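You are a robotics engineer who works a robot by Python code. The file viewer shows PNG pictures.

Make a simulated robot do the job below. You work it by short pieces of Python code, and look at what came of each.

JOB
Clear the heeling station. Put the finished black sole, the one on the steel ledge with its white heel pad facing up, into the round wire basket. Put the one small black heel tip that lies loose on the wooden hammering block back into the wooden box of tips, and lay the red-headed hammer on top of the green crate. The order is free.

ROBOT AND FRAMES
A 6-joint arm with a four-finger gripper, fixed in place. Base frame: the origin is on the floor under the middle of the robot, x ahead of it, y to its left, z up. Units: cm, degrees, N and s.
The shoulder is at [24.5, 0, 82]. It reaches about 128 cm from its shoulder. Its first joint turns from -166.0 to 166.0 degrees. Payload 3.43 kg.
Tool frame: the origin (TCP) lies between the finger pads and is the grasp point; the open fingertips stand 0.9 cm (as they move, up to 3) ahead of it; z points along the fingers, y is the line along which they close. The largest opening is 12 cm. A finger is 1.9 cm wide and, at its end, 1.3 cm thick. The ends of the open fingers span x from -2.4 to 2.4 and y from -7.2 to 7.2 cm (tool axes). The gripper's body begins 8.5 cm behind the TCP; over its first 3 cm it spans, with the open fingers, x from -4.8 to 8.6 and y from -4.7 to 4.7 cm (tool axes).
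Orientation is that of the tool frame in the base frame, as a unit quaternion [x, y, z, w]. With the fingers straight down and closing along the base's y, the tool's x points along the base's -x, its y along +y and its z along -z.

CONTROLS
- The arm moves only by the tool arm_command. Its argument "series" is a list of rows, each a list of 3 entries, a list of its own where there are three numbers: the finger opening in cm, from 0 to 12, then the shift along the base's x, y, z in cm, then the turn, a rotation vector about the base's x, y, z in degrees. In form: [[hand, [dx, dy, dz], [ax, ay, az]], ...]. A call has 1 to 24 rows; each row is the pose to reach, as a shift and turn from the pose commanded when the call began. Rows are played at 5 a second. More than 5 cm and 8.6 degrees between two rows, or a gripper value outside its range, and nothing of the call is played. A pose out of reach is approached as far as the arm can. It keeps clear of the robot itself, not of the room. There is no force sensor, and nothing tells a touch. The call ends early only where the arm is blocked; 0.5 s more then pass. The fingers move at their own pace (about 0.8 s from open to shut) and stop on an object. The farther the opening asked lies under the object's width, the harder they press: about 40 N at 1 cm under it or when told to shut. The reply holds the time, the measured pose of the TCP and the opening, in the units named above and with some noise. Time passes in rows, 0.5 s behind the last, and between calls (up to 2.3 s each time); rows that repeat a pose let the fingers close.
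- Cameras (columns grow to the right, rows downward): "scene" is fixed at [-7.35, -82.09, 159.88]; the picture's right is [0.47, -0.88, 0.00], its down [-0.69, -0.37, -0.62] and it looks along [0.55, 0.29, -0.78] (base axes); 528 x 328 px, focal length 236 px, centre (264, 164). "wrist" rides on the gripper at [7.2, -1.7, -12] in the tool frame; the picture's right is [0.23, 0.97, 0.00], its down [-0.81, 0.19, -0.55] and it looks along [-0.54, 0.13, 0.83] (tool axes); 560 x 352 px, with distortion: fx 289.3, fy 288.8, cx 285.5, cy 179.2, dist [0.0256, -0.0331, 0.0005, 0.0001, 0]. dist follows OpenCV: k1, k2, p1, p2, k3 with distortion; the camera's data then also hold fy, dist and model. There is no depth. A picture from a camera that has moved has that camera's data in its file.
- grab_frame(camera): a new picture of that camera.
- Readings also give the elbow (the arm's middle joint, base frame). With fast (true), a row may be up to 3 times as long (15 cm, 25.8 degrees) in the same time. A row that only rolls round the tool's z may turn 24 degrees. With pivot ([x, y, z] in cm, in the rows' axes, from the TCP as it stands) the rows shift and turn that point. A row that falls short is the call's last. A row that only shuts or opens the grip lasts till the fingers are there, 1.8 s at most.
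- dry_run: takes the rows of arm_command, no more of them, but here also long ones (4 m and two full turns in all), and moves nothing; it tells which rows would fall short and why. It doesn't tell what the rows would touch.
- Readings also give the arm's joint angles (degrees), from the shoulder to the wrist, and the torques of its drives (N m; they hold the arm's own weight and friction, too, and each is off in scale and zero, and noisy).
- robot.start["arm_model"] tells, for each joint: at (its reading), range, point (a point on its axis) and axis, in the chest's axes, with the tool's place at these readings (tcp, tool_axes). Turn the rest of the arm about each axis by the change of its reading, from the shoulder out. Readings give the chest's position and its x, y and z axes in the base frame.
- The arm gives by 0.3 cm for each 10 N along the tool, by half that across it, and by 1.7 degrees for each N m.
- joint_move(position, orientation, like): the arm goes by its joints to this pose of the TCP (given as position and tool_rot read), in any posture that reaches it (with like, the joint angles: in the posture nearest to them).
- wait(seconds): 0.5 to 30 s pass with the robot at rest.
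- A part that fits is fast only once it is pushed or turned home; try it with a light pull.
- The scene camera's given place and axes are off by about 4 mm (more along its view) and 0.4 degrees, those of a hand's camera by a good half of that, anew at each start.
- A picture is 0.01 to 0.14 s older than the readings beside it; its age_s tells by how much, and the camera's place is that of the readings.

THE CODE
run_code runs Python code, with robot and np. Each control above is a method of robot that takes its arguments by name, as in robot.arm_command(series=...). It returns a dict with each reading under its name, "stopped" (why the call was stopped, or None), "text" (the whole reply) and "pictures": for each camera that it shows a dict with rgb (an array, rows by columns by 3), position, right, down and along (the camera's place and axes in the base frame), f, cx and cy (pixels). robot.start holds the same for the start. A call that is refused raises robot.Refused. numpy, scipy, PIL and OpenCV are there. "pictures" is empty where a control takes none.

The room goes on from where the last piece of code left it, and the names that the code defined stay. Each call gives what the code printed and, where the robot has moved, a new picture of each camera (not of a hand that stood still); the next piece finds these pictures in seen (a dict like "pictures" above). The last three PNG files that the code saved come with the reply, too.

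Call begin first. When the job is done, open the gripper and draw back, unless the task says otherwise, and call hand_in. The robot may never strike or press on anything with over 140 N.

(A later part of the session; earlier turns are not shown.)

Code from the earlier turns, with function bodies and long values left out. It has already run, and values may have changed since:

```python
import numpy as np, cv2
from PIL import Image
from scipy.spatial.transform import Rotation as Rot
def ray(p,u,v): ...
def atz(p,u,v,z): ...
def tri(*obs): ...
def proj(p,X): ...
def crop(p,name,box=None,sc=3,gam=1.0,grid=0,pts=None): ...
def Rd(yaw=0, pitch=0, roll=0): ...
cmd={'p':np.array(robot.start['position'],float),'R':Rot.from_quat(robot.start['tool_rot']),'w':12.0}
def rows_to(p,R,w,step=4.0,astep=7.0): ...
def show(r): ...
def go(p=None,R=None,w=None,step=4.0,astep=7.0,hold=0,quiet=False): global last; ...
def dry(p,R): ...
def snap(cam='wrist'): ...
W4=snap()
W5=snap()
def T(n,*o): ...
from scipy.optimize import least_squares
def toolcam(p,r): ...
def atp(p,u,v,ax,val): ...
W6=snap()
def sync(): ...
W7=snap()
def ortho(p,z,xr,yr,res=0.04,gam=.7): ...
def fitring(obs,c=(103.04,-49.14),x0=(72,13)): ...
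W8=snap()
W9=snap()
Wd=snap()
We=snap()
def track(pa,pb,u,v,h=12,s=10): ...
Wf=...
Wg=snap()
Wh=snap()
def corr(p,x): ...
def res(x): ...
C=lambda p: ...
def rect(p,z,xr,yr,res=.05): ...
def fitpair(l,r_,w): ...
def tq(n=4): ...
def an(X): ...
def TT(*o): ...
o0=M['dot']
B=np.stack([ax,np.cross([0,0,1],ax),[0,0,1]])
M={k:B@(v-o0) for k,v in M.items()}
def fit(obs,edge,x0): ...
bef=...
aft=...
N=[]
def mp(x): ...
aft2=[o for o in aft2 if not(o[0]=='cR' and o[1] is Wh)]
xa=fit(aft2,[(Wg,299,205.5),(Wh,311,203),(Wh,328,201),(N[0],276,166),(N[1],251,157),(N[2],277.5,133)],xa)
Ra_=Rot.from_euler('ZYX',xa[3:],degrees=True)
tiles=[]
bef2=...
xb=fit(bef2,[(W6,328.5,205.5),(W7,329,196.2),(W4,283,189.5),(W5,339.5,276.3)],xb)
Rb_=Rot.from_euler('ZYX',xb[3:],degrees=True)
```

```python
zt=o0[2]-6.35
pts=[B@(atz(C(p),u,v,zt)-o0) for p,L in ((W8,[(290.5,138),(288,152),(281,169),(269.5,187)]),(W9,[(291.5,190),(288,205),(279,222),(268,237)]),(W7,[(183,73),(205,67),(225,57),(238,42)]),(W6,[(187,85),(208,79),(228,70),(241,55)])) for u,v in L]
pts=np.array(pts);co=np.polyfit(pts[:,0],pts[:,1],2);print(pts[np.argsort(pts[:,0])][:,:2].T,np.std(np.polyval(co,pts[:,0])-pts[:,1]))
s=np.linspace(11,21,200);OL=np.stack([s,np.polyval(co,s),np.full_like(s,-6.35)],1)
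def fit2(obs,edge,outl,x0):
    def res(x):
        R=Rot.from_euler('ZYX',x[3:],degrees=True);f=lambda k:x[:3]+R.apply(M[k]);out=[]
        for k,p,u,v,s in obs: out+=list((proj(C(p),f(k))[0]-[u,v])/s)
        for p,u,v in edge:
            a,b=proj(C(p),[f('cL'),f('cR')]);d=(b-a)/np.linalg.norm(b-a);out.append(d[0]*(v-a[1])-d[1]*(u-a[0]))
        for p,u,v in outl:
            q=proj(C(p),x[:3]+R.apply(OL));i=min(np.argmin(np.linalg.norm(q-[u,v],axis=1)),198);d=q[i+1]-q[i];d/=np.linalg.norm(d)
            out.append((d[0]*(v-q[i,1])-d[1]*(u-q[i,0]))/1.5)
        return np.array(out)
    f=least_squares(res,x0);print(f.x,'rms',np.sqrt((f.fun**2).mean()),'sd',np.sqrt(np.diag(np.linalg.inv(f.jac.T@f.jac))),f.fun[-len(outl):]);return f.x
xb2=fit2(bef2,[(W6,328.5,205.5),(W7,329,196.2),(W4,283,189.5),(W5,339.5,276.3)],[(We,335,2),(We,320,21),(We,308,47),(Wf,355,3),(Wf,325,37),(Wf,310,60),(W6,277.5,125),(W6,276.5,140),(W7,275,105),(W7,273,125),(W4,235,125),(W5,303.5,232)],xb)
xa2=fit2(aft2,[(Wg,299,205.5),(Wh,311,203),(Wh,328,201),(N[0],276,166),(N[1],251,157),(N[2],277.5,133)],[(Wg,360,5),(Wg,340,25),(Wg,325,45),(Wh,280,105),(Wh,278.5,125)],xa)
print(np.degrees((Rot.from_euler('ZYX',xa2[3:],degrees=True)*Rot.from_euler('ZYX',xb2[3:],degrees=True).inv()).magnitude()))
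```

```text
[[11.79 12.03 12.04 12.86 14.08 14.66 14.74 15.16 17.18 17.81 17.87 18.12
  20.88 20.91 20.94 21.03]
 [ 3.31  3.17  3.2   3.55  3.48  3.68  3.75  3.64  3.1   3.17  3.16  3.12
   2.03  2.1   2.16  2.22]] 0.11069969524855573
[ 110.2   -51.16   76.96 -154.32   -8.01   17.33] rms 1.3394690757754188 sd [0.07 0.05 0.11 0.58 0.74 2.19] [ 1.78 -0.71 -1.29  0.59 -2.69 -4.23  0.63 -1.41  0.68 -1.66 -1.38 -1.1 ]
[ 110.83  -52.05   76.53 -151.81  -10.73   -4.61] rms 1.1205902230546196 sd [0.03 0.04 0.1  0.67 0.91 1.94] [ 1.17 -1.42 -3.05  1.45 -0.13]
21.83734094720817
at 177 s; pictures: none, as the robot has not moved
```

Request:
hand_in()

```text
Handed in.
```

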